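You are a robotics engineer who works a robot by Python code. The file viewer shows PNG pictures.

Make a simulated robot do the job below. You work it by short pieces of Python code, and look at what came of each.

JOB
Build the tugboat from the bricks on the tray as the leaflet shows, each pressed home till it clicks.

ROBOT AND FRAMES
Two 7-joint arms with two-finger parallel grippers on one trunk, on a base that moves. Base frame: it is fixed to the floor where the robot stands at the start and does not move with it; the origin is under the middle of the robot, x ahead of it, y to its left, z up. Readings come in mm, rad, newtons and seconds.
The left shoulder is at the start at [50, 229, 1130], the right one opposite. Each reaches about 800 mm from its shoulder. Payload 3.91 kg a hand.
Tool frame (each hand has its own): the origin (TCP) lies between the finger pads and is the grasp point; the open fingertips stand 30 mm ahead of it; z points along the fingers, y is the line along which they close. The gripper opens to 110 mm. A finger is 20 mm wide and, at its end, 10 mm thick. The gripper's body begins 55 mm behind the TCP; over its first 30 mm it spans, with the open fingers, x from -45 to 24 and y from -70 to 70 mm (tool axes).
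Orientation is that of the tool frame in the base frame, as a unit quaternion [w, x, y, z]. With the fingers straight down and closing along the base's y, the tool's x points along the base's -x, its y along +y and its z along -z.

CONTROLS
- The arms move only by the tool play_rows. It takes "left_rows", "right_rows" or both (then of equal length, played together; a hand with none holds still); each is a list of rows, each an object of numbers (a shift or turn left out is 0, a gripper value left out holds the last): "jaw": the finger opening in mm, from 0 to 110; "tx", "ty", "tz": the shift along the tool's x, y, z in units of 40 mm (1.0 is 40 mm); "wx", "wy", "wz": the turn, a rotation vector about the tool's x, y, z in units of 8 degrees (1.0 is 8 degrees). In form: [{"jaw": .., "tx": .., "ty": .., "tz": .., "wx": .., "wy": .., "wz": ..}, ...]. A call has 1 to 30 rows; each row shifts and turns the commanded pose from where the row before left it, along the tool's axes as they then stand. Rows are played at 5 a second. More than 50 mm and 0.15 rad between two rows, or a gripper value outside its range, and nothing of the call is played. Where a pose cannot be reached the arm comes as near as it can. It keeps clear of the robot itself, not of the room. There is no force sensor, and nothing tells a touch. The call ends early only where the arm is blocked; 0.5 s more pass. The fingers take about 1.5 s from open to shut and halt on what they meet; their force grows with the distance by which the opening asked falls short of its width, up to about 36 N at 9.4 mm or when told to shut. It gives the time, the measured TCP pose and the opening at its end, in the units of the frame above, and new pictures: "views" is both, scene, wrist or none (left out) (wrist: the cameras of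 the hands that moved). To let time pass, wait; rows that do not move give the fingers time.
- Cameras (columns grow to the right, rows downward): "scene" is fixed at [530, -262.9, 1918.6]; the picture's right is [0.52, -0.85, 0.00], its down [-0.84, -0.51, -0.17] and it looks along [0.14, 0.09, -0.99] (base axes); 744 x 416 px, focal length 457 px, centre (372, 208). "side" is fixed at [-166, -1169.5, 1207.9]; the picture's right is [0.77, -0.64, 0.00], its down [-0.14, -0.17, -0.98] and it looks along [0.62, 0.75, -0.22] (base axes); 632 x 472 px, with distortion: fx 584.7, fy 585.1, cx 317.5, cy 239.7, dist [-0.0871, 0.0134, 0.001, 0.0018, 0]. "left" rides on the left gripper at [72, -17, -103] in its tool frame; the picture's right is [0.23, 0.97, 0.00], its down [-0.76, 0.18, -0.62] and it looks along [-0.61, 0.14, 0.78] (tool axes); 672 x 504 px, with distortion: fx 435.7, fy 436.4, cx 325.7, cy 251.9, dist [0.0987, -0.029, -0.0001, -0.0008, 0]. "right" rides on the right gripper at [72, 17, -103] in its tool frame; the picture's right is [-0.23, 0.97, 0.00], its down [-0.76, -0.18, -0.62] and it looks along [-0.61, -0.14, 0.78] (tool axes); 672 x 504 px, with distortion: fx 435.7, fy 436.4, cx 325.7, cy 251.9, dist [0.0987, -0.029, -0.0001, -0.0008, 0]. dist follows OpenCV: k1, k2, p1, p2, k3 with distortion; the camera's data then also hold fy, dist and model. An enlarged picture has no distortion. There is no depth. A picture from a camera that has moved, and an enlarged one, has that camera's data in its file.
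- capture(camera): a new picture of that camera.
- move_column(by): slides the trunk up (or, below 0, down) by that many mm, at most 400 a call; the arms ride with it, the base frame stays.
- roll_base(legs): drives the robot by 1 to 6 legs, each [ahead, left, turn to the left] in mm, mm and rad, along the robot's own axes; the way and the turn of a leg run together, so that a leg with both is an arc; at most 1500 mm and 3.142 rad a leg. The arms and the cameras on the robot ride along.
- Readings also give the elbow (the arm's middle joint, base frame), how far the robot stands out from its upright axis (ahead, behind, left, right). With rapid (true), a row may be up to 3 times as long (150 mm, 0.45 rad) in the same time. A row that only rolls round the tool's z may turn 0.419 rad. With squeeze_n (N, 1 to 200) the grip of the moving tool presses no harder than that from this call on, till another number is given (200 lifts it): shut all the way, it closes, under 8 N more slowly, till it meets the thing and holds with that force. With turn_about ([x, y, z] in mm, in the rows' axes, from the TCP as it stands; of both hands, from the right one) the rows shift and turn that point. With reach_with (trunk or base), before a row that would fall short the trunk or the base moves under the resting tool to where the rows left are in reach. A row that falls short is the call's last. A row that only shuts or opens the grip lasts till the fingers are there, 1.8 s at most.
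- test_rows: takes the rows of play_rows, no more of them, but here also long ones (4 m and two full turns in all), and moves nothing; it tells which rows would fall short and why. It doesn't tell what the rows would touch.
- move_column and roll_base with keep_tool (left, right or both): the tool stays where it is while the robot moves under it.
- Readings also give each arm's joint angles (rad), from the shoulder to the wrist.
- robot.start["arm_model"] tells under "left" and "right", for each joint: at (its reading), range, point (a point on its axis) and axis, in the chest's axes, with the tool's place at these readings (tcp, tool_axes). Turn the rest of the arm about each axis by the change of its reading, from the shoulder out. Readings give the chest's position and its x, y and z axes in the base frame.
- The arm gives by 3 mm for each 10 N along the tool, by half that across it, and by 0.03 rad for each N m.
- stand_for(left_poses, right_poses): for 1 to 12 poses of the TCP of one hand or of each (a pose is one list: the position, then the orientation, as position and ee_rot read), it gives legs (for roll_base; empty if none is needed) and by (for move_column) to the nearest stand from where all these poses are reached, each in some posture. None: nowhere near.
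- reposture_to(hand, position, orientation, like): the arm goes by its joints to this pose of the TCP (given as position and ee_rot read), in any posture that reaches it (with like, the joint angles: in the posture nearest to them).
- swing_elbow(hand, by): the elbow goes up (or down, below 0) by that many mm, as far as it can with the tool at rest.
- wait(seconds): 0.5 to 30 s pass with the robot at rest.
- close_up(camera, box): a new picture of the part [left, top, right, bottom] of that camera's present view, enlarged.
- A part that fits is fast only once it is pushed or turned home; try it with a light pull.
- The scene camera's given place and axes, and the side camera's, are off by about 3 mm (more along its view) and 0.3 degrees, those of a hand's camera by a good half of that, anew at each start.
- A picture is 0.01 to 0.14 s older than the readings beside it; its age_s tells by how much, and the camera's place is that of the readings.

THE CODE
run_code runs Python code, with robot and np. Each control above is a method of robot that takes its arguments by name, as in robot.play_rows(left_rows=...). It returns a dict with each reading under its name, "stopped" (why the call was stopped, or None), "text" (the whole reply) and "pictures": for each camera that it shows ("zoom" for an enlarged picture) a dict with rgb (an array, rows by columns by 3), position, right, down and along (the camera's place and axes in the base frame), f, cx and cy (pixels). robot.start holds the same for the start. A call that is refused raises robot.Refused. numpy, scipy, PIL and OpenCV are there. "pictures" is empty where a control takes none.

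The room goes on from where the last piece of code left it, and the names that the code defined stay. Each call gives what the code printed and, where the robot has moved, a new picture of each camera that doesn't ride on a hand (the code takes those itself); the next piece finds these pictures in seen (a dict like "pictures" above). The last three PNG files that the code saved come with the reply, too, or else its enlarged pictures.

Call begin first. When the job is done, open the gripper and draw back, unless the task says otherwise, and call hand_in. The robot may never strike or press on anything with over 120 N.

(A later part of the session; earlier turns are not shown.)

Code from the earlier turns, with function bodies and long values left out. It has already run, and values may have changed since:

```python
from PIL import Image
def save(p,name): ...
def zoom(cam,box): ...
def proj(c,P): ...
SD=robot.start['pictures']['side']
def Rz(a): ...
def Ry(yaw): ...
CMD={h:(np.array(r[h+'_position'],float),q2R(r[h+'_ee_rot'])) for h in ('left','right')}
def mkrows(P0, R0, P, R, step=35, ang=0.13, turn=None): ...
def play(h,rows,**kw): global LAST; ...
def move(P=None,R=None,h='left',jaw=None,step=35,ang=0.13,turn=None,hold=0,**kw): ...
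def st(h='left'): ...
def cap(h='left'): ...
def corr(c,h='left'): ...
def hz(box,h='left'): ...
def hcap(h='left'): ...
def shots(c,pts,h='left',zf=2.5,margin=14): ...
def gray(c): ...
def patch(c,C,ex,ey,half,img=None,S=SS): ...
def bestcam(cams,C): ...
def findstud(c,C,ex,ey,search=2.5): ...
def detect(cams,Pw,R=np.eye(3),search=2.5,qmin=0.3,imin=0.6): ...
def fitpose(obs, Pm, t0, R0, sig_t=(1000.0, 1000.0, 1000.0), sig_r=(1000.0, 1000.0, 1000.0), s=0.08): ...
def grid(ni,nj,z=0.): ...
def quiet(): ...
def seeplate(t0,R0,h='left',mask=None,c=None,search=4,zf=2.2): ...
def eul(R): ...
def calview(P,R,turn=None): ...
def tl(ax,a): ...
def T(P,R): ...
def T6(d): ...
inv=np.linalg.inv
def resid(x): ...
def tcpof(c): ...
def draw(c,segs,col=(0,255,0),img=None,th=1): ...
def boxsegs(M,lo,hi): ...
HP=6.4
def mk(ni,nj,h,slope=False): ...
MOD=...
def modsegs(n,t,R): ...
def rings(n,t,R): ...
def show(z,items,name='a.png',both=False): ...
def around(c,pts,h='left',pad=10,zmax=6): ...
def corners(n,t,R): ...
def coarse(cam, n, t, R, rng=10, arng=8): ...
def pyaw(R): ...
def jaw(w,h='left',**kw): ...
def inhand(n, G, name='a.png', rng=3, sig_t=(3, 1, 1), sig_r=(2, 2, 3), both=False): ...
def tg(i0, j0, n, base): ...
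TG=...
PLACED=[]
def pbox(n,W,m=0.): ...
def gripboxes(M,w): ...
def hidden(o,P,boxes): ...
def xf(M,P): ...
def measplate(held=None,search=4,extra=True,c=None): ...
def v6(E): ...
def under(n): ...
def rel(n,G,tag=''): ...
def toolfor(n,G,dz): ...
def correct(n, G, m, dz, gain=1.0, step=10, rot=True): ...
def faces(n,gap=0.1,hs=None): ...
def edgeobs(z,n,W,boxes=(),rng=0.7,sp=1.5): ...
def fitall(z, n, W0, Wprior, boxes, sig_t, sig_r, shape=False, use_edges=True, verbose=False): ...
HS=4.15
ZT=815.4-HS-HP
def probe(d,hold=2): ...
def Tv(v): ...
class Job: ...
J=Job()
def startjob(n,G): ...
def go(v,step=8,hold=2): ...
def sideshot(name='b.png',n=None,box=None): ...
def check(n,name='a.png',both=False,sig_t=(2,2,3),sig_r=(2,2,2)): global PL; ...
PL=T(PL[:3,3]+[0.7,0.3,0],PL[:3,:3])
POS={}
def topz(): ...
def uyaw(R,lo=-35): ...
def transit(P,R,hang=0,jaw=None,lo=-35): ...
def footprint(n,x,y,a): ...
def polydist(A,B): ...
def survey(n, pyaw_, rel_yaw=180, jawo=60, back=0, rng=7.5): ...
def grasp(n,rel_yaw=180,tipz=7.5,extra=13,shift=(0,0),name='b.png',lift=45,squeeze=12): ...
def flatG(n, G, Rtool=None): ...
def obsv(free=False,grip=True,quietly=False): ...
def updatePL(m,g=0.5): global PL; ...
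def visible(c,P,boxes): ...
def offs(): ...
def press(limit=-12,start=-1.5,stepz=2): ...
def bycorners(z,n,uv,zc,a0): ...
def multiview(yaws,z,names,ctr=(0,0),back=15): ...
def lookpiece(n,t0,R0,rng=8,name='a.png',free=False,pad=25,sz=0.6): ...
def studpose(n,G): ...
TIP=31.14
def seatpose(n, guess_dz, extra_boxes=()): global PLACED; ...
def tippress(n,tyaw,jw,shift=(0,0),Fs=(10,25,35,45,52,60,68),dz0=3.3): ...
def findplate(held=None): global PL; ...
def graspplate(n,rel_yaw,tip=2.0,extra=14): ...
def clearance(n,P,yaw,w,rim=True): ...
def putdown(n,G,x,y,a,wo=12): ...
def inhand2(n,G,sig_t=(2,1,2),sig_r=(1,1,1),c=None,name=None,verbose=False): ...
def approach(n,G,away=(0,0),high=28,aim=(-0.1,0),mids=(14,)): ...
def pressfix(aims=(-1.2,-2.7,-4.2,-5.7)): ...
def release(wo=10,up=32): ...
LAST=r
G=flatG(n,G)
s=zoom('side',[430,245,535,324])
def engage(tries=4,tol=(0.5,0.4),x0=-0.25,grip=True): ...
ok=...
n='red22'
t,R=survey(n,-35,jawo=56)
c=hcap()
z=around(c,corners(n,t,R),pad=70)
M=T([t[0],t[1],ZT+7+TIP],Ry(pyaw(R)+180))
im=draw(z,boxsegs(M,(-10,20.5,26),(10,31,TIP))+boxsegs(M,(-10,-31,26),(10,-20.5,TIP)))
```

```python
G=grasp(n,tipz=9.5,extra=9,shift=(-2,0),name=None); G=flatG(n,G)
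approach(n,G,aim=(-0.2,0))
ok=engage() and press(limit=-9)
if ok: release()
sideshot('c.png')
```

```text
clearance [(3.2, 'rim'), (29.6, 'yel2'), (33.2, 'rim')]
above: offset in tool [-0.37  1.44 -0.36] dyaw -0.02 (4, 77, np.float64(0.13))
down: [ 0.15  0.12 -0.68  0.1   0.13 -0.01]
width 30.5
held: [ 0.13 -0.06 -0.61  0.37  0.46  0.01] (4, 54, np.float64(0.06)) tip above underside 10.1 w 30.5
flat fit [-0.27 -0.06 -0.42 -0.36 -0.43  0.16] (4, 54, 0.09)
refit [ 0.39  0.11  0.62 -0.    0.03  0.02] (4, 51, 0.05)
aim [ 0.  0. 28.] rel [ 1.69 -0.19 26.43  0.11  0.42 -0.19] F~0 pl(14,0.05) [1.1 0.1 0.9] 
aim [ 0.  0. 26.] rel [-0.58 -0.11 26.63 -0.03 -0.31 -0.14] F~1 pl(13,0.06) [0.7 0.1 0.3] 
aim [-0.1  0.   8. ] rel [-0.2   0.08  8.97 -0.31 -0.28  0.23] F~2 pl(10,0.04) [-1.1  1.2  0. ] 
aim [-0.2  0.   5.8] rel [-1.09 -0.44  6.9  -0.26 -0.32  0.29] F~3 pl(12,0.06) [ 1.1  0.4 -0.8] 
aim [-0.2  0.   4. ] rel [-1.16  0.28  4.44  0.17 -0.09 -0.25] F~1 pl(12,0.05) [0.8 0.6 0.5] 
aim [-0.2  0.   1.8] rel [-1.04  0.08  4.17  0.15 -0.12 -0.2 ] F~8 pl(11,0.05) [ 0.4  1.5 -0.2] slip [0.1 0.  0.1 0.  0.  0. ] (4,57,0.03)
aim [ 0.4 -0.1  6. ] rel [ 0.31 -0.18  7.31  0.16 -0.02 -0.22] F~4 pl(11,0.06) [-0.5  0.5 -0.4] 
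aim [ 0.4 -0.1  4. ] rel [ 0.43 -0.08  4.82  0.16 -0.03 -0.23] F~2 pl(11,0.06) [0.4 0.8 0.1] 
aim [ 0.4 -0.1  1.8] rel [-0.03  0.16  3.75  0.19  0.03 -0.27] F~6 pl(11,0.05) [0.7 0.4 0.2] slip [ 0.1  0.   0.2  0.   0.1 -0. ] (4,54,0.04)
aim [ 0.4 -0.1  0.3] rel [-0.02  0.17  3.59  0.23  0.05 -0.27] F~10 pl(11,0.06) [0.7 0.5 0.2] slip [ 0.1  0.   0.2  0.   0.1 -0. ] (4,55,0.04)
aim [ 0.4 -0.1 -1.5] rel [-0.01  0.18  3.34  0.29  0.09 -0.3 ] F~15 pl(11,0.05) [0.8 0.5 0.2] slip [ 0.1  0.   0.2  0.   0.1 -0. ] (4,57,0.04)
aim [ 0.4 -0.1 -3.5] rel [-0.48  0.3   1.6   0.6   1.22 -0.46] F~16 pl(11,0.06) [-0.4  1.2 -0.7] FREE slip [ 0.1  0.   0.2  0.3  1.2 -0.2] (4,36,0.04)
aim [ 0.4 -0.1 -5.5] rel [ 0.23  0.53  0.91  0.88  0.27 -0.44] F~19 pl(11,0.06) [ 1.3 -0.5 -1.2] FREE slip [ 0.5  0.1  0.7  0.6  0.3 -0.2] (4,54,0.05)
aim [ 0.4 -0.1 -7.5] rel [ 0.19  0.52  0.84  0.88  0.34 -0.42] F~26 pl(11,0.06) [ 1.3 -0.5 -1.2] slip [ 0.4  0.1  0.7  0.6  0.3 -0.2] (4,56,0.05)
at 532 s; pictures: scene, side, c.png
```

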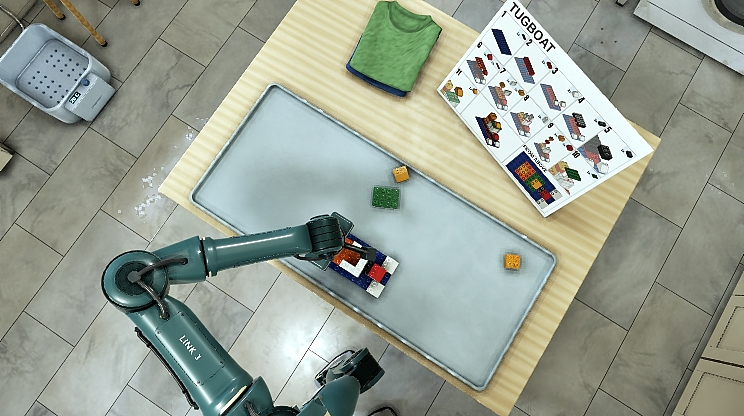

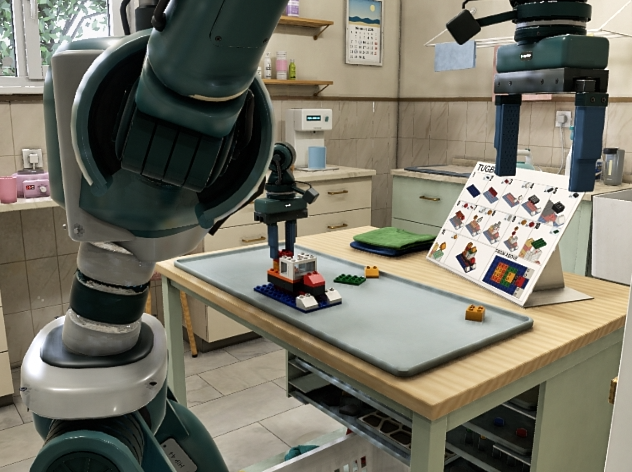

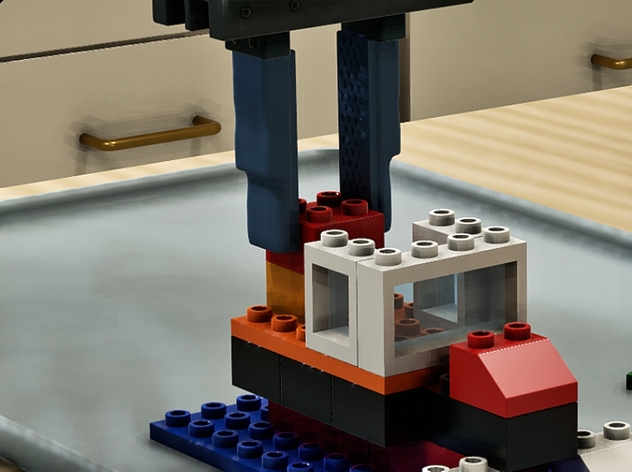

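```python
J.G=J.G0.copy(); obsv(grip=False)
release(); sideshot('c.png')
```

```text
aim [ 0.4 -0.1 -7.5] rel [-0.13  0.16  0.15  0.26  0.09 -0.23] F~26 pl(11,0.06) [ 1.3 -0.5 -1.2] 
CHECK red22 [-0.32 -0.09 -1.1   0.08 -0.24 -0.3 ] (4,67,0.13) plate(16) [1.2 0.3 1.5] dyaw 0.23
at 535 s; pictures: scene, side, a.png, c.png
```

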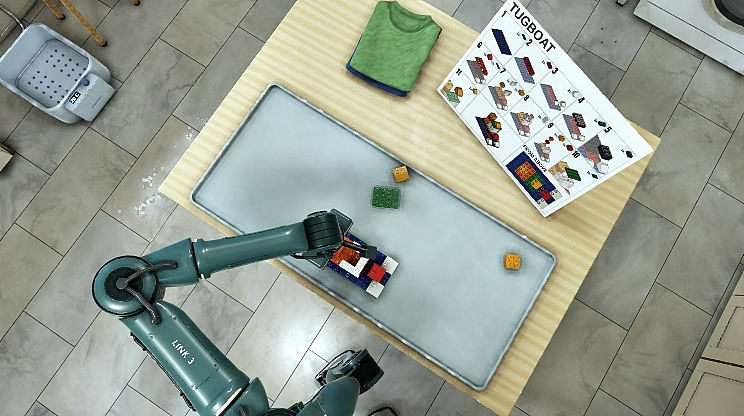

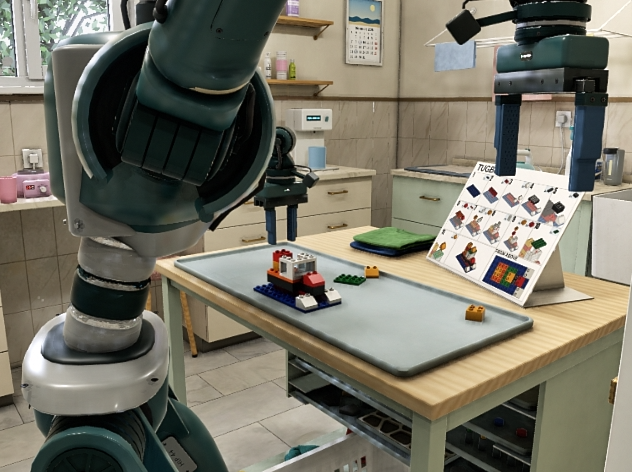

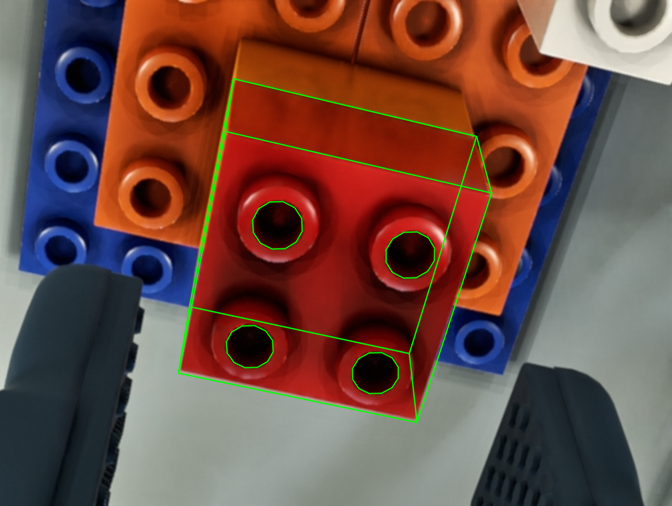

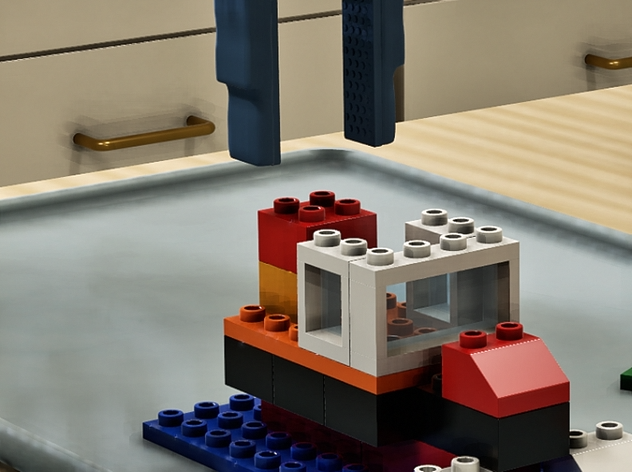

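```python
n='yel2'; t,R=survey(n,24.4-90)
G=grasp(n,tipz=8,name=None); G=flatG(n,G)
approach(n,G,aim=(-0.1,0))
ok=engage(grip=False) and pressfix((-1.5,-3.5,-5.5,-7.5))
if ok: release()
sideshot('c.png')
```

```text
left t 539.7 pos [ 758.1 -531.2  884.4] cmd-meas [-0.51  1.71  0.6 ] yaw 114.34 tilt [ 0. -0.] w 60.6 q [1.286, 0.346, -1.381, 0.848, -1.833, 1.461, -0.222] elbow [564.1, -304.9, 1112.2] chest [124.0, -451.2, 1192.4]
yel2 score 0.77 studs 4 / 4 [ 757.15 -529.67  828.52] [-65.41   0.     0.01] err 0.07
clearance [(29.3, 'rim'), (79.6, 'rim'), (257.9, 'plate')]
above: offset in tool [0.87 0.39 0.79] dyaw 0.02 (4, 72, np.float64(0.07))
down: [-0.77 -0.48  0.94  0.22  0.01 -0.17]
width 30.6
held: [-0.79 -0.01  1.15  0.46  0.37 -0.11] (4, 57, np.float64(0.04)) tip above underside 6.9 w 30.6
flat fit [-0.22 -0.04 -0.36 -0.45 -0.35  0.18] (4, 61, 0.06)
refit [ 0.39  0.13  0.68  0.   -0.01 -0.02] (4, 49, 0.04)
aim [ 0.  0. 28.] rel [ 1.23  1.36 27.12 -0.1   0.23  0.03] F~0 pl(13,0.05) [-1.4  0.4  0.6] 
aim [ 0.  0. 26.] rel [-0.27  0.66 26.33  0.04 -0.16 -0.04] F~1 pl(12,0.05) [-0.1  0.   1. ] 
aim [-0.  0.  8.] rel [-0.88 -0.98  7.96  0.19 -0.17 -0.01] F~-0 pl(13,0.05) [-0.6 -0.5  0.9] 
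aim [-0.1  0.   5.8] rel [ 0.09 -0.4   5.5   0.17 -0.19  0.01] F~-1 pl(13,0.05) [-0.7  0.5  0.9] 
aim [-0.1  0.   4. ] rel [ 0.19 -0.08  4.8  -0.14 -0.18 -0.04] F~3 pl(12,0.06) [-0.2 -0.2 -0.2] 
aim [-0.1  0.   1.8] rel [-0.27 -0.13  3.06  0.23 -0.16 -0.06] F~4 pl(13,0.05) [-0.2  1.2  0.5] 
aim [-0.1  0.   0.3] rel [-0.09  0.21  3.62  0.05 -0.25 -0.17] F~11 pl(12,0.05) [-0.8  0.1 -0.9] 
aim [-0.1  0.   0.3] rel [-0.09  0.21  3.63  0.05 -0.25 -0.17] F~11 pl(12,0.05) [-0.8  0.1 -0.9] 
aim [-0.1  0.  -1.5] rel [-0.08  0.22  3.27  0.04 -0.16 -0.13] F~16 pl(12,0.06) [-0.9  0.1 -0.8] 
aim [-0.1  0.  -3.5] rel [-0.13  0.24  1.38 -0.04 -0.32 -0.18] F~16 pl(12,0.07) [-0.8  0.1 -0.5] 
aim [-0.1  0.  -5.5] rel [-0.12  0.23  0.48  0.19 -0.22 -0.17] F~20 pl(12,0.07) [-0.6 -0.8  0.1] 
aim [-0.1  0.  -5.5] rel [-0.16  0.22  0.42  0.19 -0.21 -0.15] F~20 pl(12,0.06) [-0.6 -0.8  0.1] slip [-0.  -0.  -0.1 -0.  -0.   0. ] (4,47,0.03)
CHECK yel2 [-0.43 -0.1  -1.23  0.06 -0.35 -0.18] (4,69,0.11) plate(17) [-0.9  1.5  0.2] dyaw 0.12
at 559 s; pictures: scene, side, a.png, c.png
```

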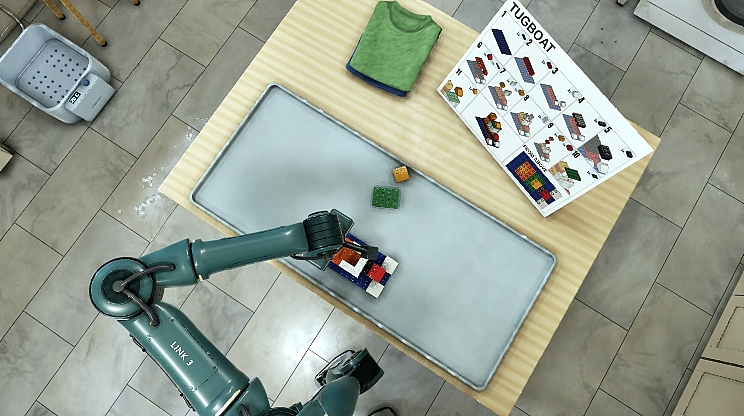

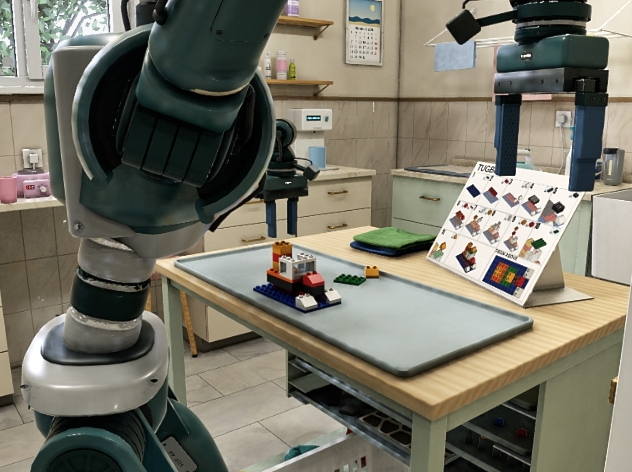

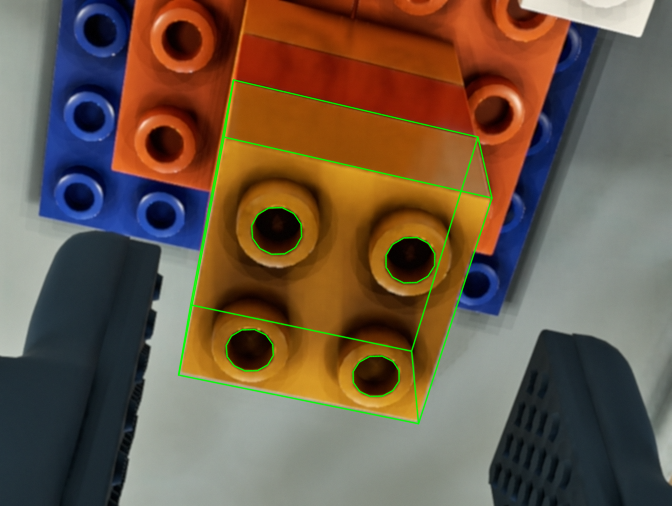

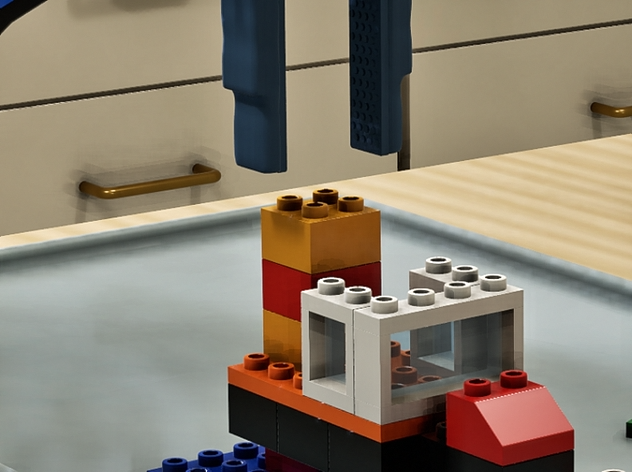

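```python
n='green'; print(POS[n]); t,R=survey(n,25,jawo=90)
def graspplate(n,rel_yaw,tip=2.0,extra=14,sx=0):
    x,y,a=POS[n]; R=Ry(a+rel_yaw); Wp=T([x,y,ZT+HP+HS],Rz(a)); P=np.array([x,y,ZT+TIP])+sx*R[:,0]; m=MOD[n]
    wid=16*(m['nj'] if rel_yaw%180==0 else m['ni']); jo=min(110,wid+extra)
    cl=clearance(n,P,a+rel_yaw,jo); print('clearance',cl)
    if cl[0][0]<2: raise RuntimeError('no room')
    move(P+[0,0,16],R,step=15,hold=3,jaw=jo)
    Gm,k=studpose(n,inv(T(P+[0,0,16],R))@Wp); print(Gm[:3,3].round(2),k); d=R@np.r_[Gm[:2,3]+[sx,0],0]; P=P+d; Wp[:3,3]+=d
    aim=tip+.3
    for it in range(5):
        move(P+[0,0,aim],step=5,hold=2); Gm,k=studpose(n,inv(T(P+[0,0,tip],R))@Wp); tp=(Gm@under(n))[2,3]-TIP
        print('tip %.2f'%tp,Gm[:3,3].round(2),k)
        if abs(tp-tip)<0.4: break
        aim-=np.clip(0.8*(tp-tip),-1,1)
    jaw(wid-14); move(CMD['left'][0]+[0,0,6],step=4); move(P+[0,0,50],step=15,hold=2)
    Gm[1,3]=0; G,i=inhand2(n,Gm,name='b.png'); print('held',v6(inv(Gm)@G).round(2),i['ns'],i['ne'],round(i['ee'],2),LAST['left_width'])
    G=flatG(n,G); print('tip',(G@under(n))[2,3]-TIP); return G
G=graspplate(n,180,tip=1.3,sx=3.5)
approach(n,G,aim=(-0.1,0),high=30)
ok=engage()
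sideshot('c.png')
```

```text
[ 735.  -190.5 -155. ]
left t 564.2 pos [ 734.7 -190.   883.6] cmd-meas [ 0.3 -0.5  1.4] yaw -154.93 tilt [0.09 0.14] w 89.8 q [1.047, 1.253, -1.255, 1.415, -1.702, 1.363, 1.018] elbow [478.0, -44.8, 1137.0] chest [123.8, -452.3, 1190.4]
green score 0.78 studs 12 / 12 [ 734.7  -190.99  815.38] [24.94 -0.    0.02] err 0.04
clearance [(32.6, 'yslope'), (60.3, 'rim'), (68.2, 'yslope')]
[-3.87  1.74 34.21] 12
tip 0.30 [-3.97 -1.23 20.89] 12
tip 1.30 [-4.09 -1.04 21.89] 12
held [-0.24  0.01 -0.58  0.06  0.31  0.06] 12 90 0.14 62.8
flat fit [ 0.02  0.    0.06 -0.04 -0.44  0.04] (12, 110, 0.15)
tip 1.8132812268711973
refit [-0.03 -0.03  0.12  0.    0.05  0.02] (12, 123, 0.11)
aim [ 0.  0. 30.] rel [-0.18  0.66 27.57 -0.08  0.31  0.07] F~0 pl(8,0.03) [-0.4  0.8  0.3] 
aim [ 0.  0. 28.] rel [ 0.05  0.83 28.57  0.19 -0.15  0.08] F~1 pl(10,0.05) [-1.2  0.7  0.4] 
aim [-0.  0.  8.] rel [-0.05  0.74  8.85  0.18 -0.18  0.1 ] F~2 pl(7,0.02) [-1.1 -0.   1.3] 
aim [-0.1  0.   5.8] rel [ 0.05  0.64  5.75 -0.11  0.26  0.04] F~-0 pl(7,0.03) [-1.5 -0.2  0.7] 
aim [-0.1  0.   4. ] rel [-0.36 -0.6   4.87 -0.09  0.24  0.07] F~3 pl(7,0.03) [ 0.8 -0.1  0.9] 
aim [-0.1  0.   1.8] rel [-0.27 -0.1   3.02  0.03  0.29 -0.07] F~4 pl(7,0.03) [-1.1  0.3  1.3] slip [ 0.1  0.   0.1  0.   0.  -0. ] (12,128,0.06)
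aim [-0.1  0.   0.3] rel [-0.14  0.04  3.34 -0.04  0.35 -0.1 ] F~10 pl(5,0.02) [-1.   0.4  0.7] slip [ 0.1  0.   0.1  0.   0.1 -0. ] (12,128,0.06)
at 580 s; pictures: scene, side, a.png, b.png, c.png
```

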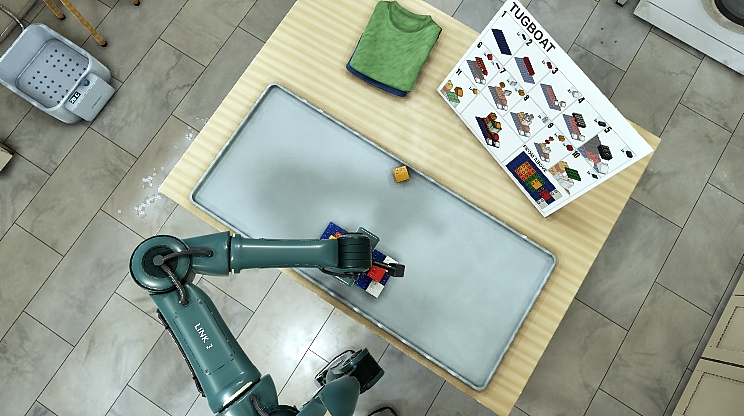

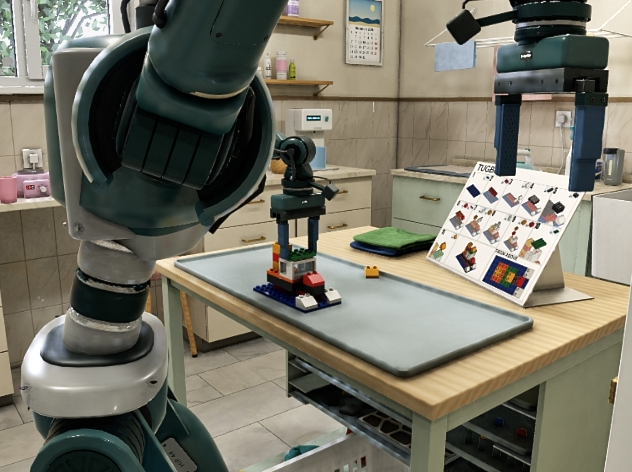

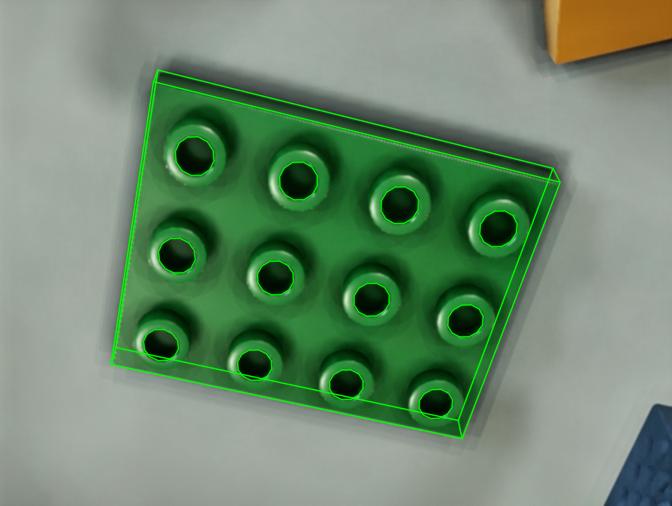

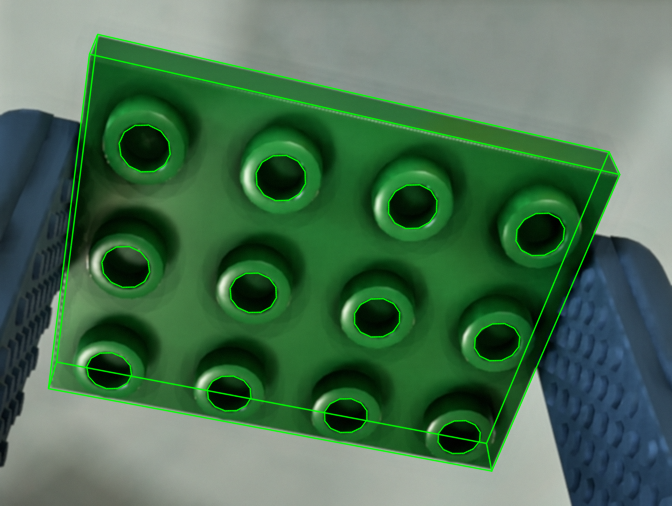

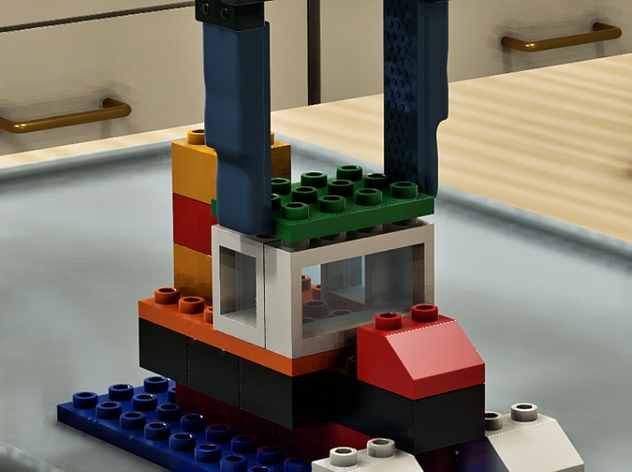

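```python
ok=press(limit=-12.5,start=-2.5)
if ok: release()
sideshot('c.png')
```

```text
aim [-0.1  0.  -2.5] rel [-0.22 -0.08  2.61  0.17  0.42 -0.09] F~17 pl(7,0.02) [0.5 0.3 0.6] slip [ 0.1  0.   0.1  0.   0.1 -0. ] (12,128,0.05)
aim [-0.1  0.  -4.5] rel [-0.18 -0.1   2.49  0.29  0.51 -0.07] F~23 pl(6,0.01) [0.5 0.3 0.5] slip [ 0.1  0.   0.1  0.1  0.1 -0. ] (12,128,0.06)
aim [-0.1  0.  -6.5] rel [-0.21 -0.07  2.29  0.28  0.51 -0.09] F~29 pl(7,0.03) [0.5 0.3 0.5] slip [ 0.1  0.   0.1  0.1  0.1 -0. ] (12,127,0.06)
aim [-0.1  0.  -8.5] rel [-0.16 -0.04 -0.35  0.28  0.52 -0.1 ] F~27 pl(7,0.02) [-1.5 -1.5  0.5] slip [ 0.1  0.   0.2  0.1  0.1 -0. ] (12,127,0.06)
aim [ -0.1   0.  -11. ] rel [-0.2  -0.06 -0.52  0.18  0.55 -0.08] F~35 pl(8,0.02) [-1.4 -1.4  0.4] slip [ 0.1  0.   0.1  0.1  0.1 -0. ] (12,127,0.05)
CHECK green [-0.24  0.01 -0.47  0.22  0.2  -0.06] (12,113,0.07) plate(24) [ 1.5 -0.4 -0.6] dyaw 0.07
at 587 s; pictures: scene, side, a.png, c.png
```

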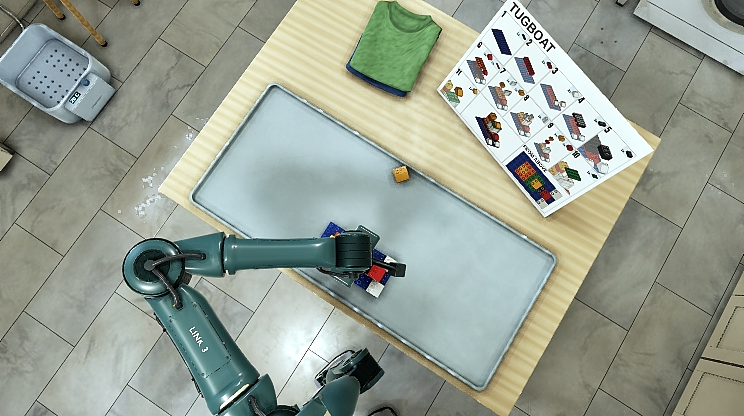

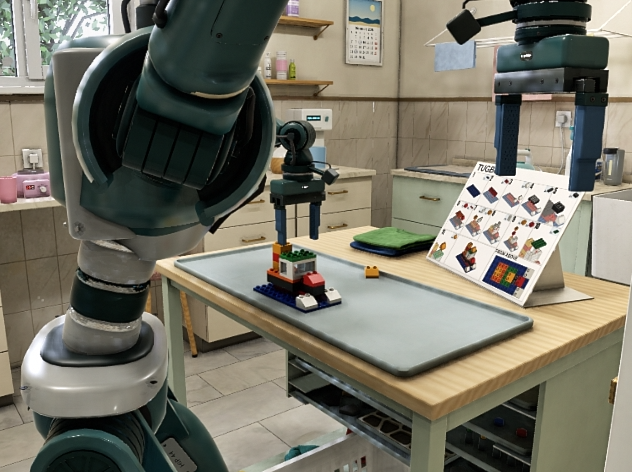

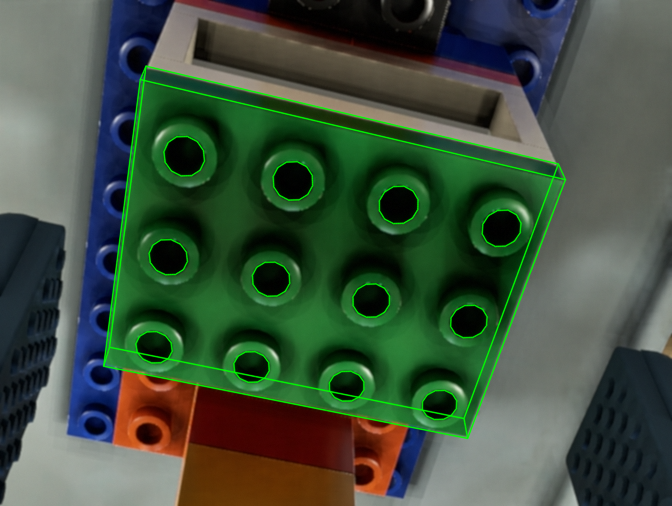

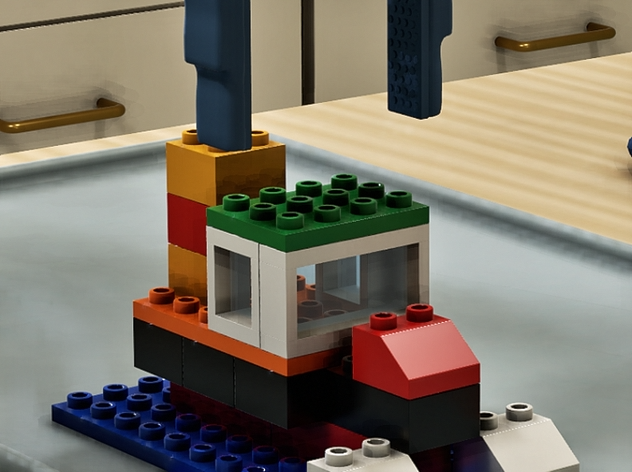

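```python
n='yslope'; t,R=survey(n,-131,jawo=56)
c=hcap(); z=around(c,corners(n,t,R),pad=70)
M=T([t[0],t[1],ZT+7+TIP],Ry(pyaw(R)+180))
im=draw(z,boxsegs(M,(-10,20.5,26),(10,31,TIP))+boxsegs(M,(-10,-31,26),(10,-20.5,TIP))+modsegs(n,t,R)); Image.fromarray(im).save('a.png')
print(clearance(n,t,pyaw(R)+180,41))
```

```text
left t 590.8 pos [ 805.8 -191.5  883.9] cmd-meas [-0.8 -1.   1.1] yaw 48.93 tilt [-0.05  0.1 ] w 55.8 q [1.073, 0.991, -1.087, 0.97, -1.824, 1.47, -1.929] elbow [519.8, -107.4, 1110.5] chest [123.1, -451.1, 1189.6]
yslope score 0.79 studs 2 / 2 [ 803.02 -194.19  828.19] [-128.95   -0.      0.  ] err 0.0
[(-1, 'rim'), (36.4, 'rim'), (157.1, 'plate')]
at 591 s; pictures: scene, side, a.png
```

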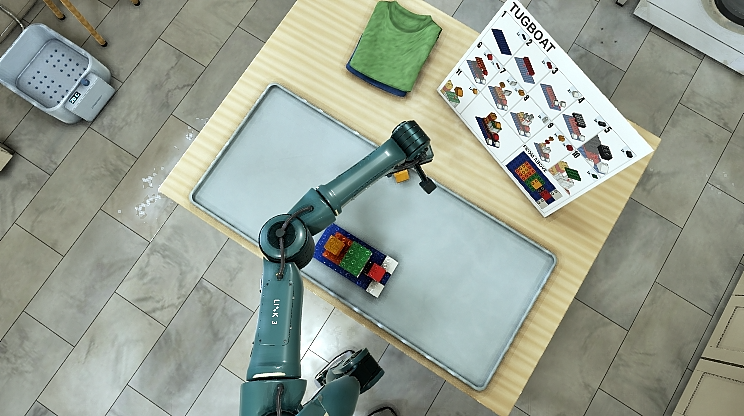

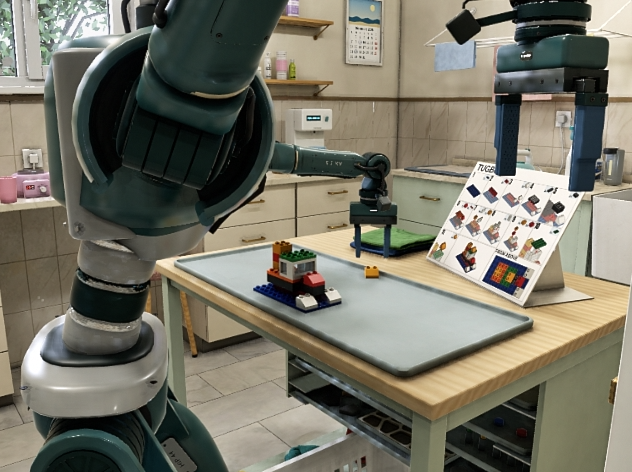

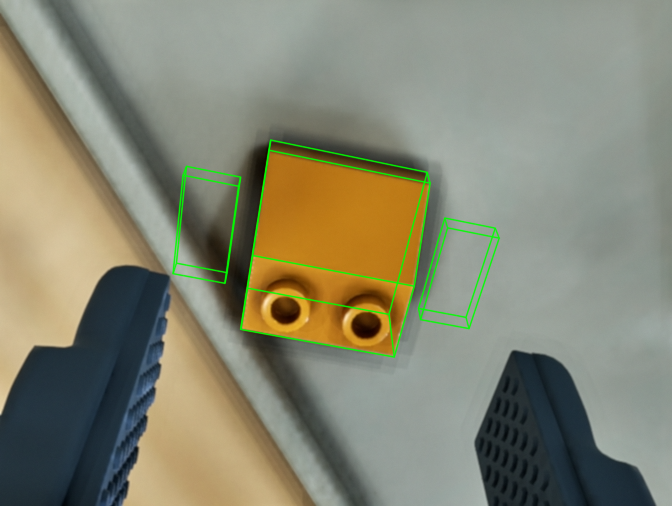

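```python
NORIM=True
G=grasp(n,tipz=14.5,extra=10,shift=(-5,0),name=None,lift=35)
NORIM=False
putdown(n,G,720,-260,-90)
t,R=survey(n,-90)
G=grasp(n,tipz=8,shift=(-1,0),name=None); G=flatG(n,G)
approach(n,G,aim=(-0.15,0))
ok=engage()
sideshot('c.png'); save(J.z,'a.png')
```

```text
clearance [(159.9, 'plate'), (201.3, 'plate')]
above: offset in tool [ 0.04 -1.11  0.3 ] dyaw -0.20 (2, 104, np.float64(0.09))
down: [ 0.62 -0.26 -0.85  0.17 -0.29 -0.47]
width 30.4
held: [ 0.54 -0.19 -0.87  0.59 -0.7  -0.17] (2, 76, np.float64(0.02)) tip above underside 15.4 w 30.4
left t 607.2 pos [ 720.9 -259.5  884.4] cmd-meas [-0.9 -0.5  0.6] yaw 90.00 tilt [0.16 0.32] w 60.3 q [0.941, 1.129, -1.086, 1.515, -1.826, 1.464, -0.805] elbow [491.0, -70.1, 1110.5] chest [123.3, -451.1, 1192.5]
yslope score 0.87 studs 2 / 2 [ 721.17 -260.01  828.26] [-89.94   0.    -0.  ] err 0.01
clearance [(72.7, 'rim'), (73.1, 'plate'), (128.7, 'rim')]
above: offset in tool [ 0.62  1.57 -0.18] dyaw 0.09 (2, 82, np.float64(0.08))
down: [-0.06 -0.46  1.67  0.27 -0.24 -0.29]
width 30.4
held: [-0.05 -0.04  0.88  0.55 -0.06 -0.18] (2, 69, np.float64(0.04)) tip above underside 7.1 w 30.4
flat fit [-0.    0.05 -0.04 -0.54  0.06  0.32] (2, 68, 0.05)
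refit [ 0.29  0.04  0.42  0.   -0.01 -0.13] (2, 72, 0.09)
aim [ 0.  0. 28.] rel [-0.32  1.5  26.48 -0.22  0.05 -0.01] F~0 pl(11,0.08) [-0.1 -0.4  0.1] 
aim [ 0.  0. 26.] rel [ 0.65  0.26 25.64 -0.15  0.2  -0.06] F~-1 pl(10,0.04) [-1.6 -0.1 -0.5] 
aim [-0.1  0.   8. ] rel [-0.8   0.44  8.89  0.27  0.11 -0.12] F~2 pl(10,0.03) [ 0.5 -0.3  1.3] 
aim [-0.2  0.   5.8] rel [-0.33 -0.35  5.18  0.28  0.05 -0.07] F~-2 pl(10,0.07) [-2.1  0.2  1. ] 
aim [-0.2  0.   4. ] rel [-0.33 -0.36  3.83  0.26  0.05 -0.06] F~-1 pl(10,0.07) [-0.8  0.1  1.7] 
aim [-0.2  0.   1.8] rel [-0.05 -0.06  3.03  0.29  0.19 -0.12] F~4 pl(7,0.02) [-1.3 -0.5  1. ] slip [ 0. -0.  0.  0. -0.  0.] (2,71,0.10)
aim [-0.2  0.   0.3] rel [-0.02 -0.04  2.84  0.36  0.17 -0.12] F~8 pl(8,0.04) [-1.3 -0.5  1. ] slip [ 0. -0.  0.  0. -0.  0.] (2,71,0.10)
at 620 s; pictures: scene, side, c.png, a.png
```

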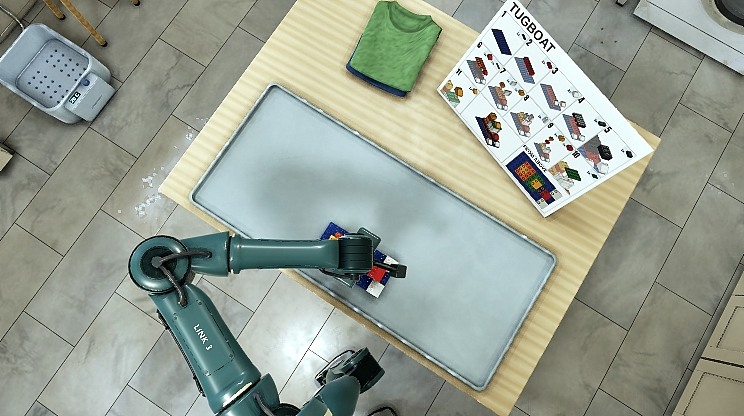

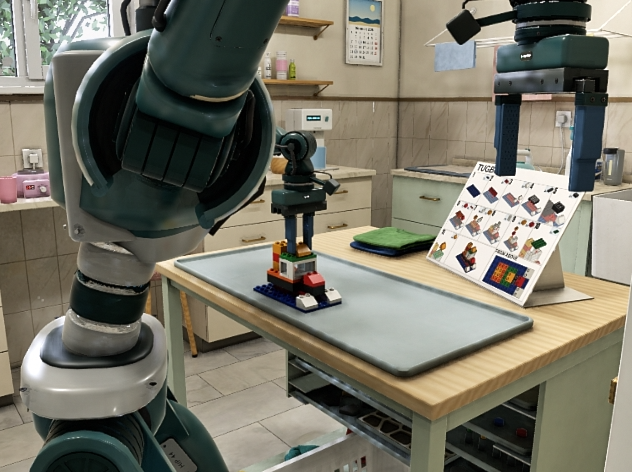

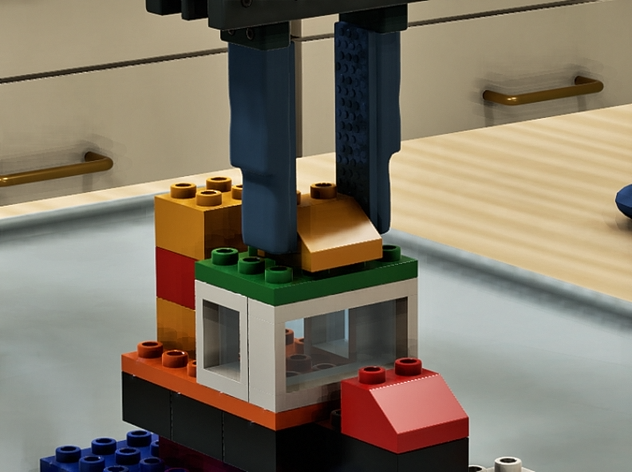

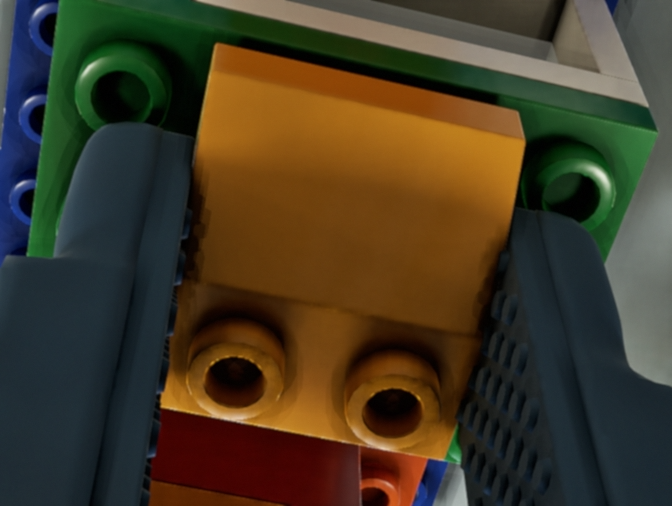

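```python
ok=press(limit=-9)
if ok:
    go([*J.aim,0],step=4); obsv()
    uv=proj(SD,PL[:3,3]+[0,0,45])[0]; box=[uv[0]-58,uv[1]-46,uv[0]+58,uv[1]+41]
    s0=zoom('side',box)
    go([*J.aim,3.5],step=1.5); obsv(); s1=zoom('side',box)
    go([*J.aim,-0.5],step=1.5); obsv(); go([*J.aim,-6],step=3); obsv()
    release()
    Image.fromarray(np.hstack([s0['rgb'],s1['rgb']])).save('b.png')
else: sideshot('c.png')
```

```text
aim [-0.2  0.  -1.5] rel [-0.05 -0.07  2.39  0.52  0.   -0.13] F~13 pl(9,0.04) [-1.5  0.5 -0.5] slip [ 0.  0.  0.  0. -0.  0.] (2,71,0.09)
aim [-0.2  0.  -3.5] rel [-0.11  0.01  0.18  0.24  0.01 -0.16] F~13 pl(9,0.04) [-1.8 -0.2  0.3] slip [-0.1 -0.  -0.1  0.  -0.  -0. ] (2,73,0.11)
aim [-0.2  0.  -6. ] rel [-0.15  0.02 -0.22  0.21  0.14 -0.19] F~20 pl(8,0.04) [-0.  -0.2  1.2] slip [-0.1 -0.  -0.2  0.  -0.  -0. ] (2,72,0.12)
aim [-0.2  0.   0. ] rel [-0.16 -0.02 -0.17  0.16  0.12 -0.19] F~-0 pl(7,0.03) [-0.5  0.8 -0. ] slip [-0.1 -0.  -0.2  0.  -0.1 -0. ] (2,71,0.12)
aim [-0.2  0.   3.5] rel [-0.15 -0.   -0.14  0.16  0.13 -0.19] F~-12 pl(7,0.03) [-0.2  0.6  4.8] slip [-0.1 -0.  -0.2  0.  -0.1 -0. ] (2,73,0.12)
aim [-0.2  0.  -0.5] rel [ 0.01  0.23  0.56  0.03  0.18 -0.33] F~4 pl(6,0.04) [-2.2 -0.2  0.5] slip [-0.1 -0.  -0.2  0.  -0.1 -0. ] (2,70,0.11)
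aim [-0.2  0.  -6. ] rel [-0.15 -0.02 -0.24  0.29  0.3  -0.17] F~20 pl(7,0.02) [ 0.  -0.6 -1.3] slip [-0.1 -0.1 -0.2  0.  -0.1 -0. ] (2,73,0.12)
CHECK yslope [-0.51 -0.2  -1.04 -0.1  -0.12 -0.07] (2,77,0.06) plate(15) [0.  1.5 0.8] dyaw 0.21
at 629 s; pictures: scene, side, a.png, b.png
```

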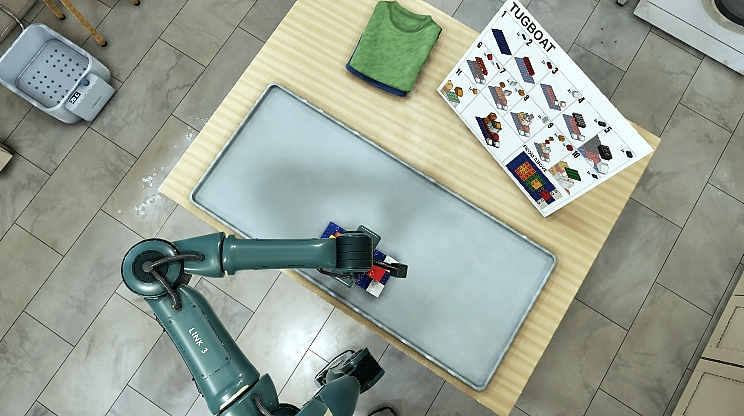

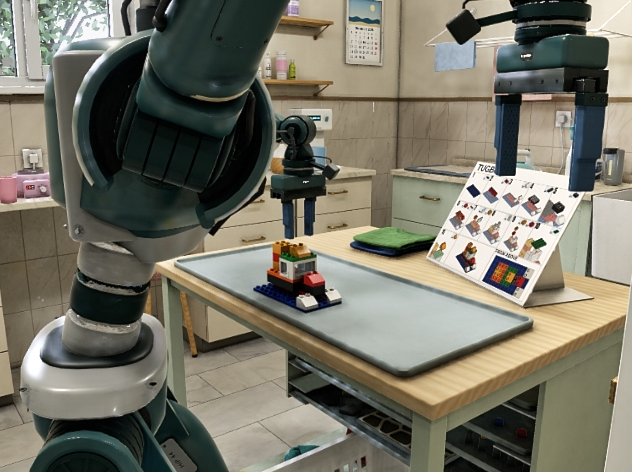

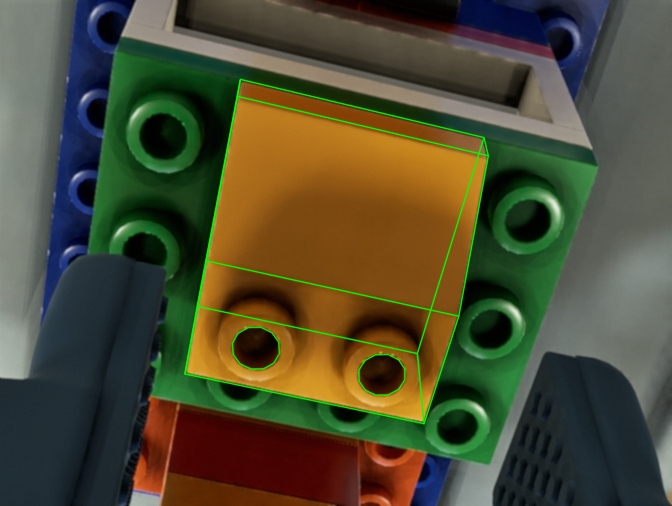

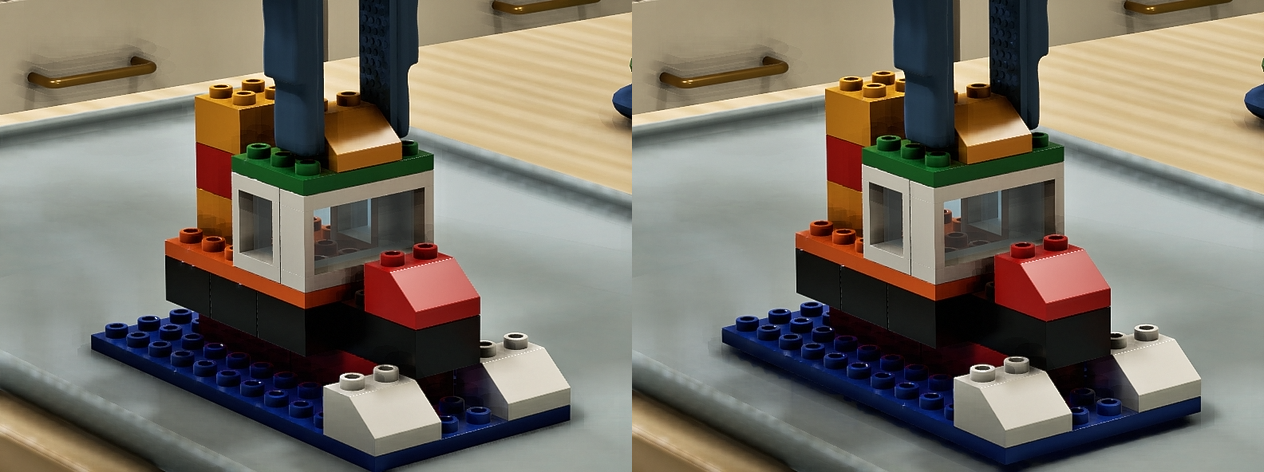

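```python
def multiview(views,names):
    rays={}; pics=[]
    for yw,z,back in views:
        R=Ry(yw); P=PL[:3,3].copy(); P[2]=z
        transit(P+back*R[:,0],R,jaw=110)
        m=measplate(extra=False); c=m['c']; Wi=inv(m['W'])
        boxes=gripboxes(m['M'],110)+[pbox(k,m['W']@TG[k]) for k in PLACED]
        lab=[(k,j) for k in names for j in range(len(MOD[k]['S']))]; Pm=np.vstack([xf(TG[k],MOD[k]['S']) for k in names]); Pw=xf(m['W'],Pm)
        v=np.where(visible(c,Pw,boxes))[0]
        cams=shots(c,Pw[v],'left',3)
        for zz in cams:
            for k in ('position','right','down','along'): zz[k]=c[k]
        obs=detect(cams,Pw[v],m['W'][:3,:3],search=2,qmin=.45,imin=.7)
        print('yaw',yw,'plate studs',m['n'],np.median(m['e']).round(3),'others',len(obs))
        for o in obs: rays.setdefault(lab[v[o['k']]][0],[]).append((Pm[v[o['k']]],xf(Wi,o['o'][None])[0],Wi[:3,:3]@o['d']))
        pics.append(around(c,np.vstack([corners(k,(m['W']@TG[k])[:3,3],m['W'][:3,:3]) for k in PLACED]+[corners('plate',m['W'][:3,3],m['W'][:3,:3])]),pad=5)['rgb'][::-1,::-1])
    for k,L_ in rays.items():
        A=np.zeros((3,3));b=np.zeros(3)
        for p,o,d in L_:
            Mx=np.eye(3)-np.outer(d,d);A+=Mx;b+=Mx@(o-p)
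        print(k,len(L_),np.linalg.solve(A+1e-3*np.eye(3),b).round(2),'cond %.2f'%np.linalg.eigvalsh(A)[0])
    return pics
pics=multiview([(90,1000,55),(180,1000,55),(5,1000,55)],['ws1','ws2','blk23','or1','or2','rslope','yel2','green','yslope'])
Image.fromarray(np.hstack(pics[1:])).save('a.png'); Image.fromarray(pics[0]).save('b.png')
```

```text
yaw 90 plate studs 9 0.035 others 18
yaw 180 plate studs 16 0.034 others 19
yaw 5 plate studs 14 0.031 others 19
ws1 3 [0.   0.09 0.3 ] cond 0.27
ws2 4 [ 0.01 -0.09  0.08] cond 0.41
or1 3 [ 0.01 -0.24  0.08] cond 0.29
rslope 6 [-0.05 -0.3   0.5 ] cond 1.26
yel2 12 [ 0.32 -0.39  0.69] cond 3.05
green 18 [ 0.37 -0.47  0.7 ] cond 4.35
yslope 6 [ 0.35 -0.62  0.67] cond 1.80
or2 4 [0.17 0.02 0.25] cond 0.61
at 642 s; pictures: scene, side, a.png, b.png
```

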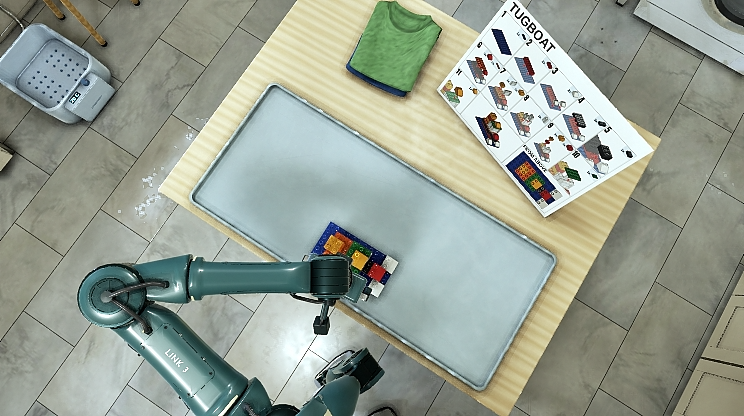

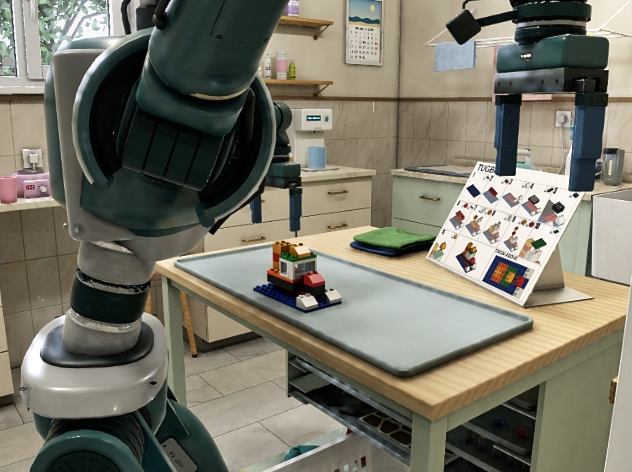

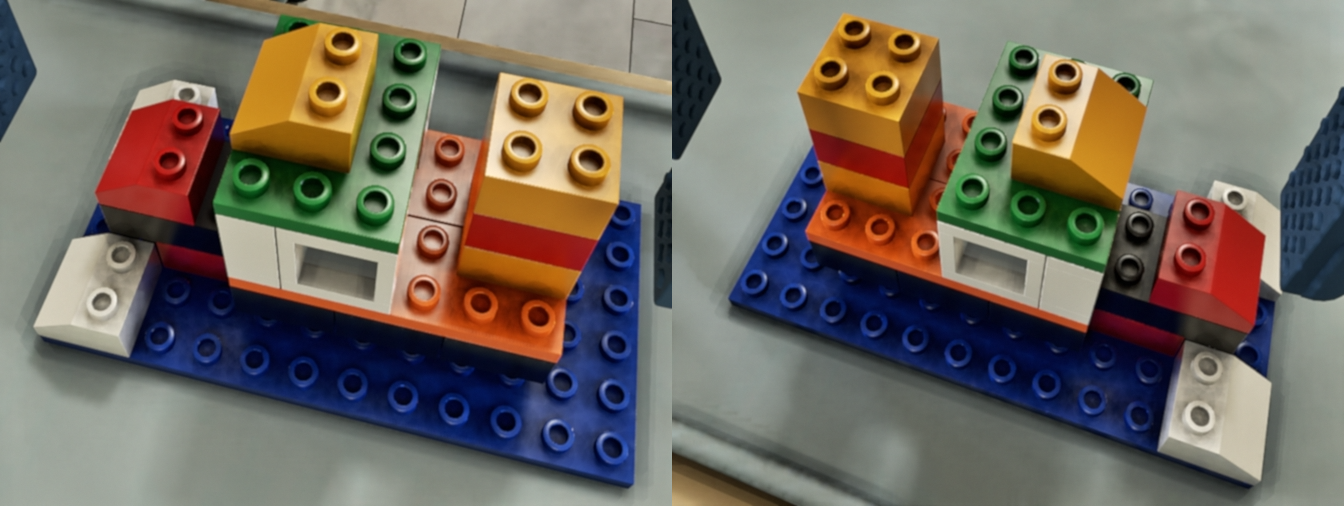

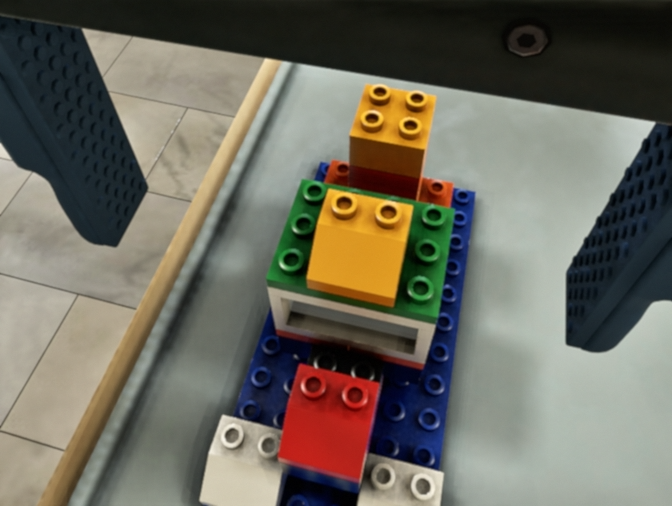

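```python
move(CMD['left'][0]+[0,0,70],step=25)
P=[520,-500,1120]; print(robot.test_rows(left_rows=mkrows(*CMD['left'],P,Ry(0)))['text'])
move(P,Ry(0),hold=2); LAST=robot.wait(seconds=2); st()
s=zoom('side',[240,228,358,316]); save(s,'a.png')
s=zoom('scene',[270,210,440,305]); save(s,'b.png')
```

```text
every row is in reach
left t 647.0 pos [ 520.  -499.6 1118.9] cmd-meas [ 0.  -0.4  1.1] yaw -0.00 tilt [0.57 0.11] w 109.6 q [1.773, 0.658, -1.393, 1.981, -1.307, 1.78, -1.349] elbow [564.0, -211.2, 1242.5] chest [123.8, -450.6, 1186.7]
at 647 s; pictures: scene, side, a.png, b.png
```

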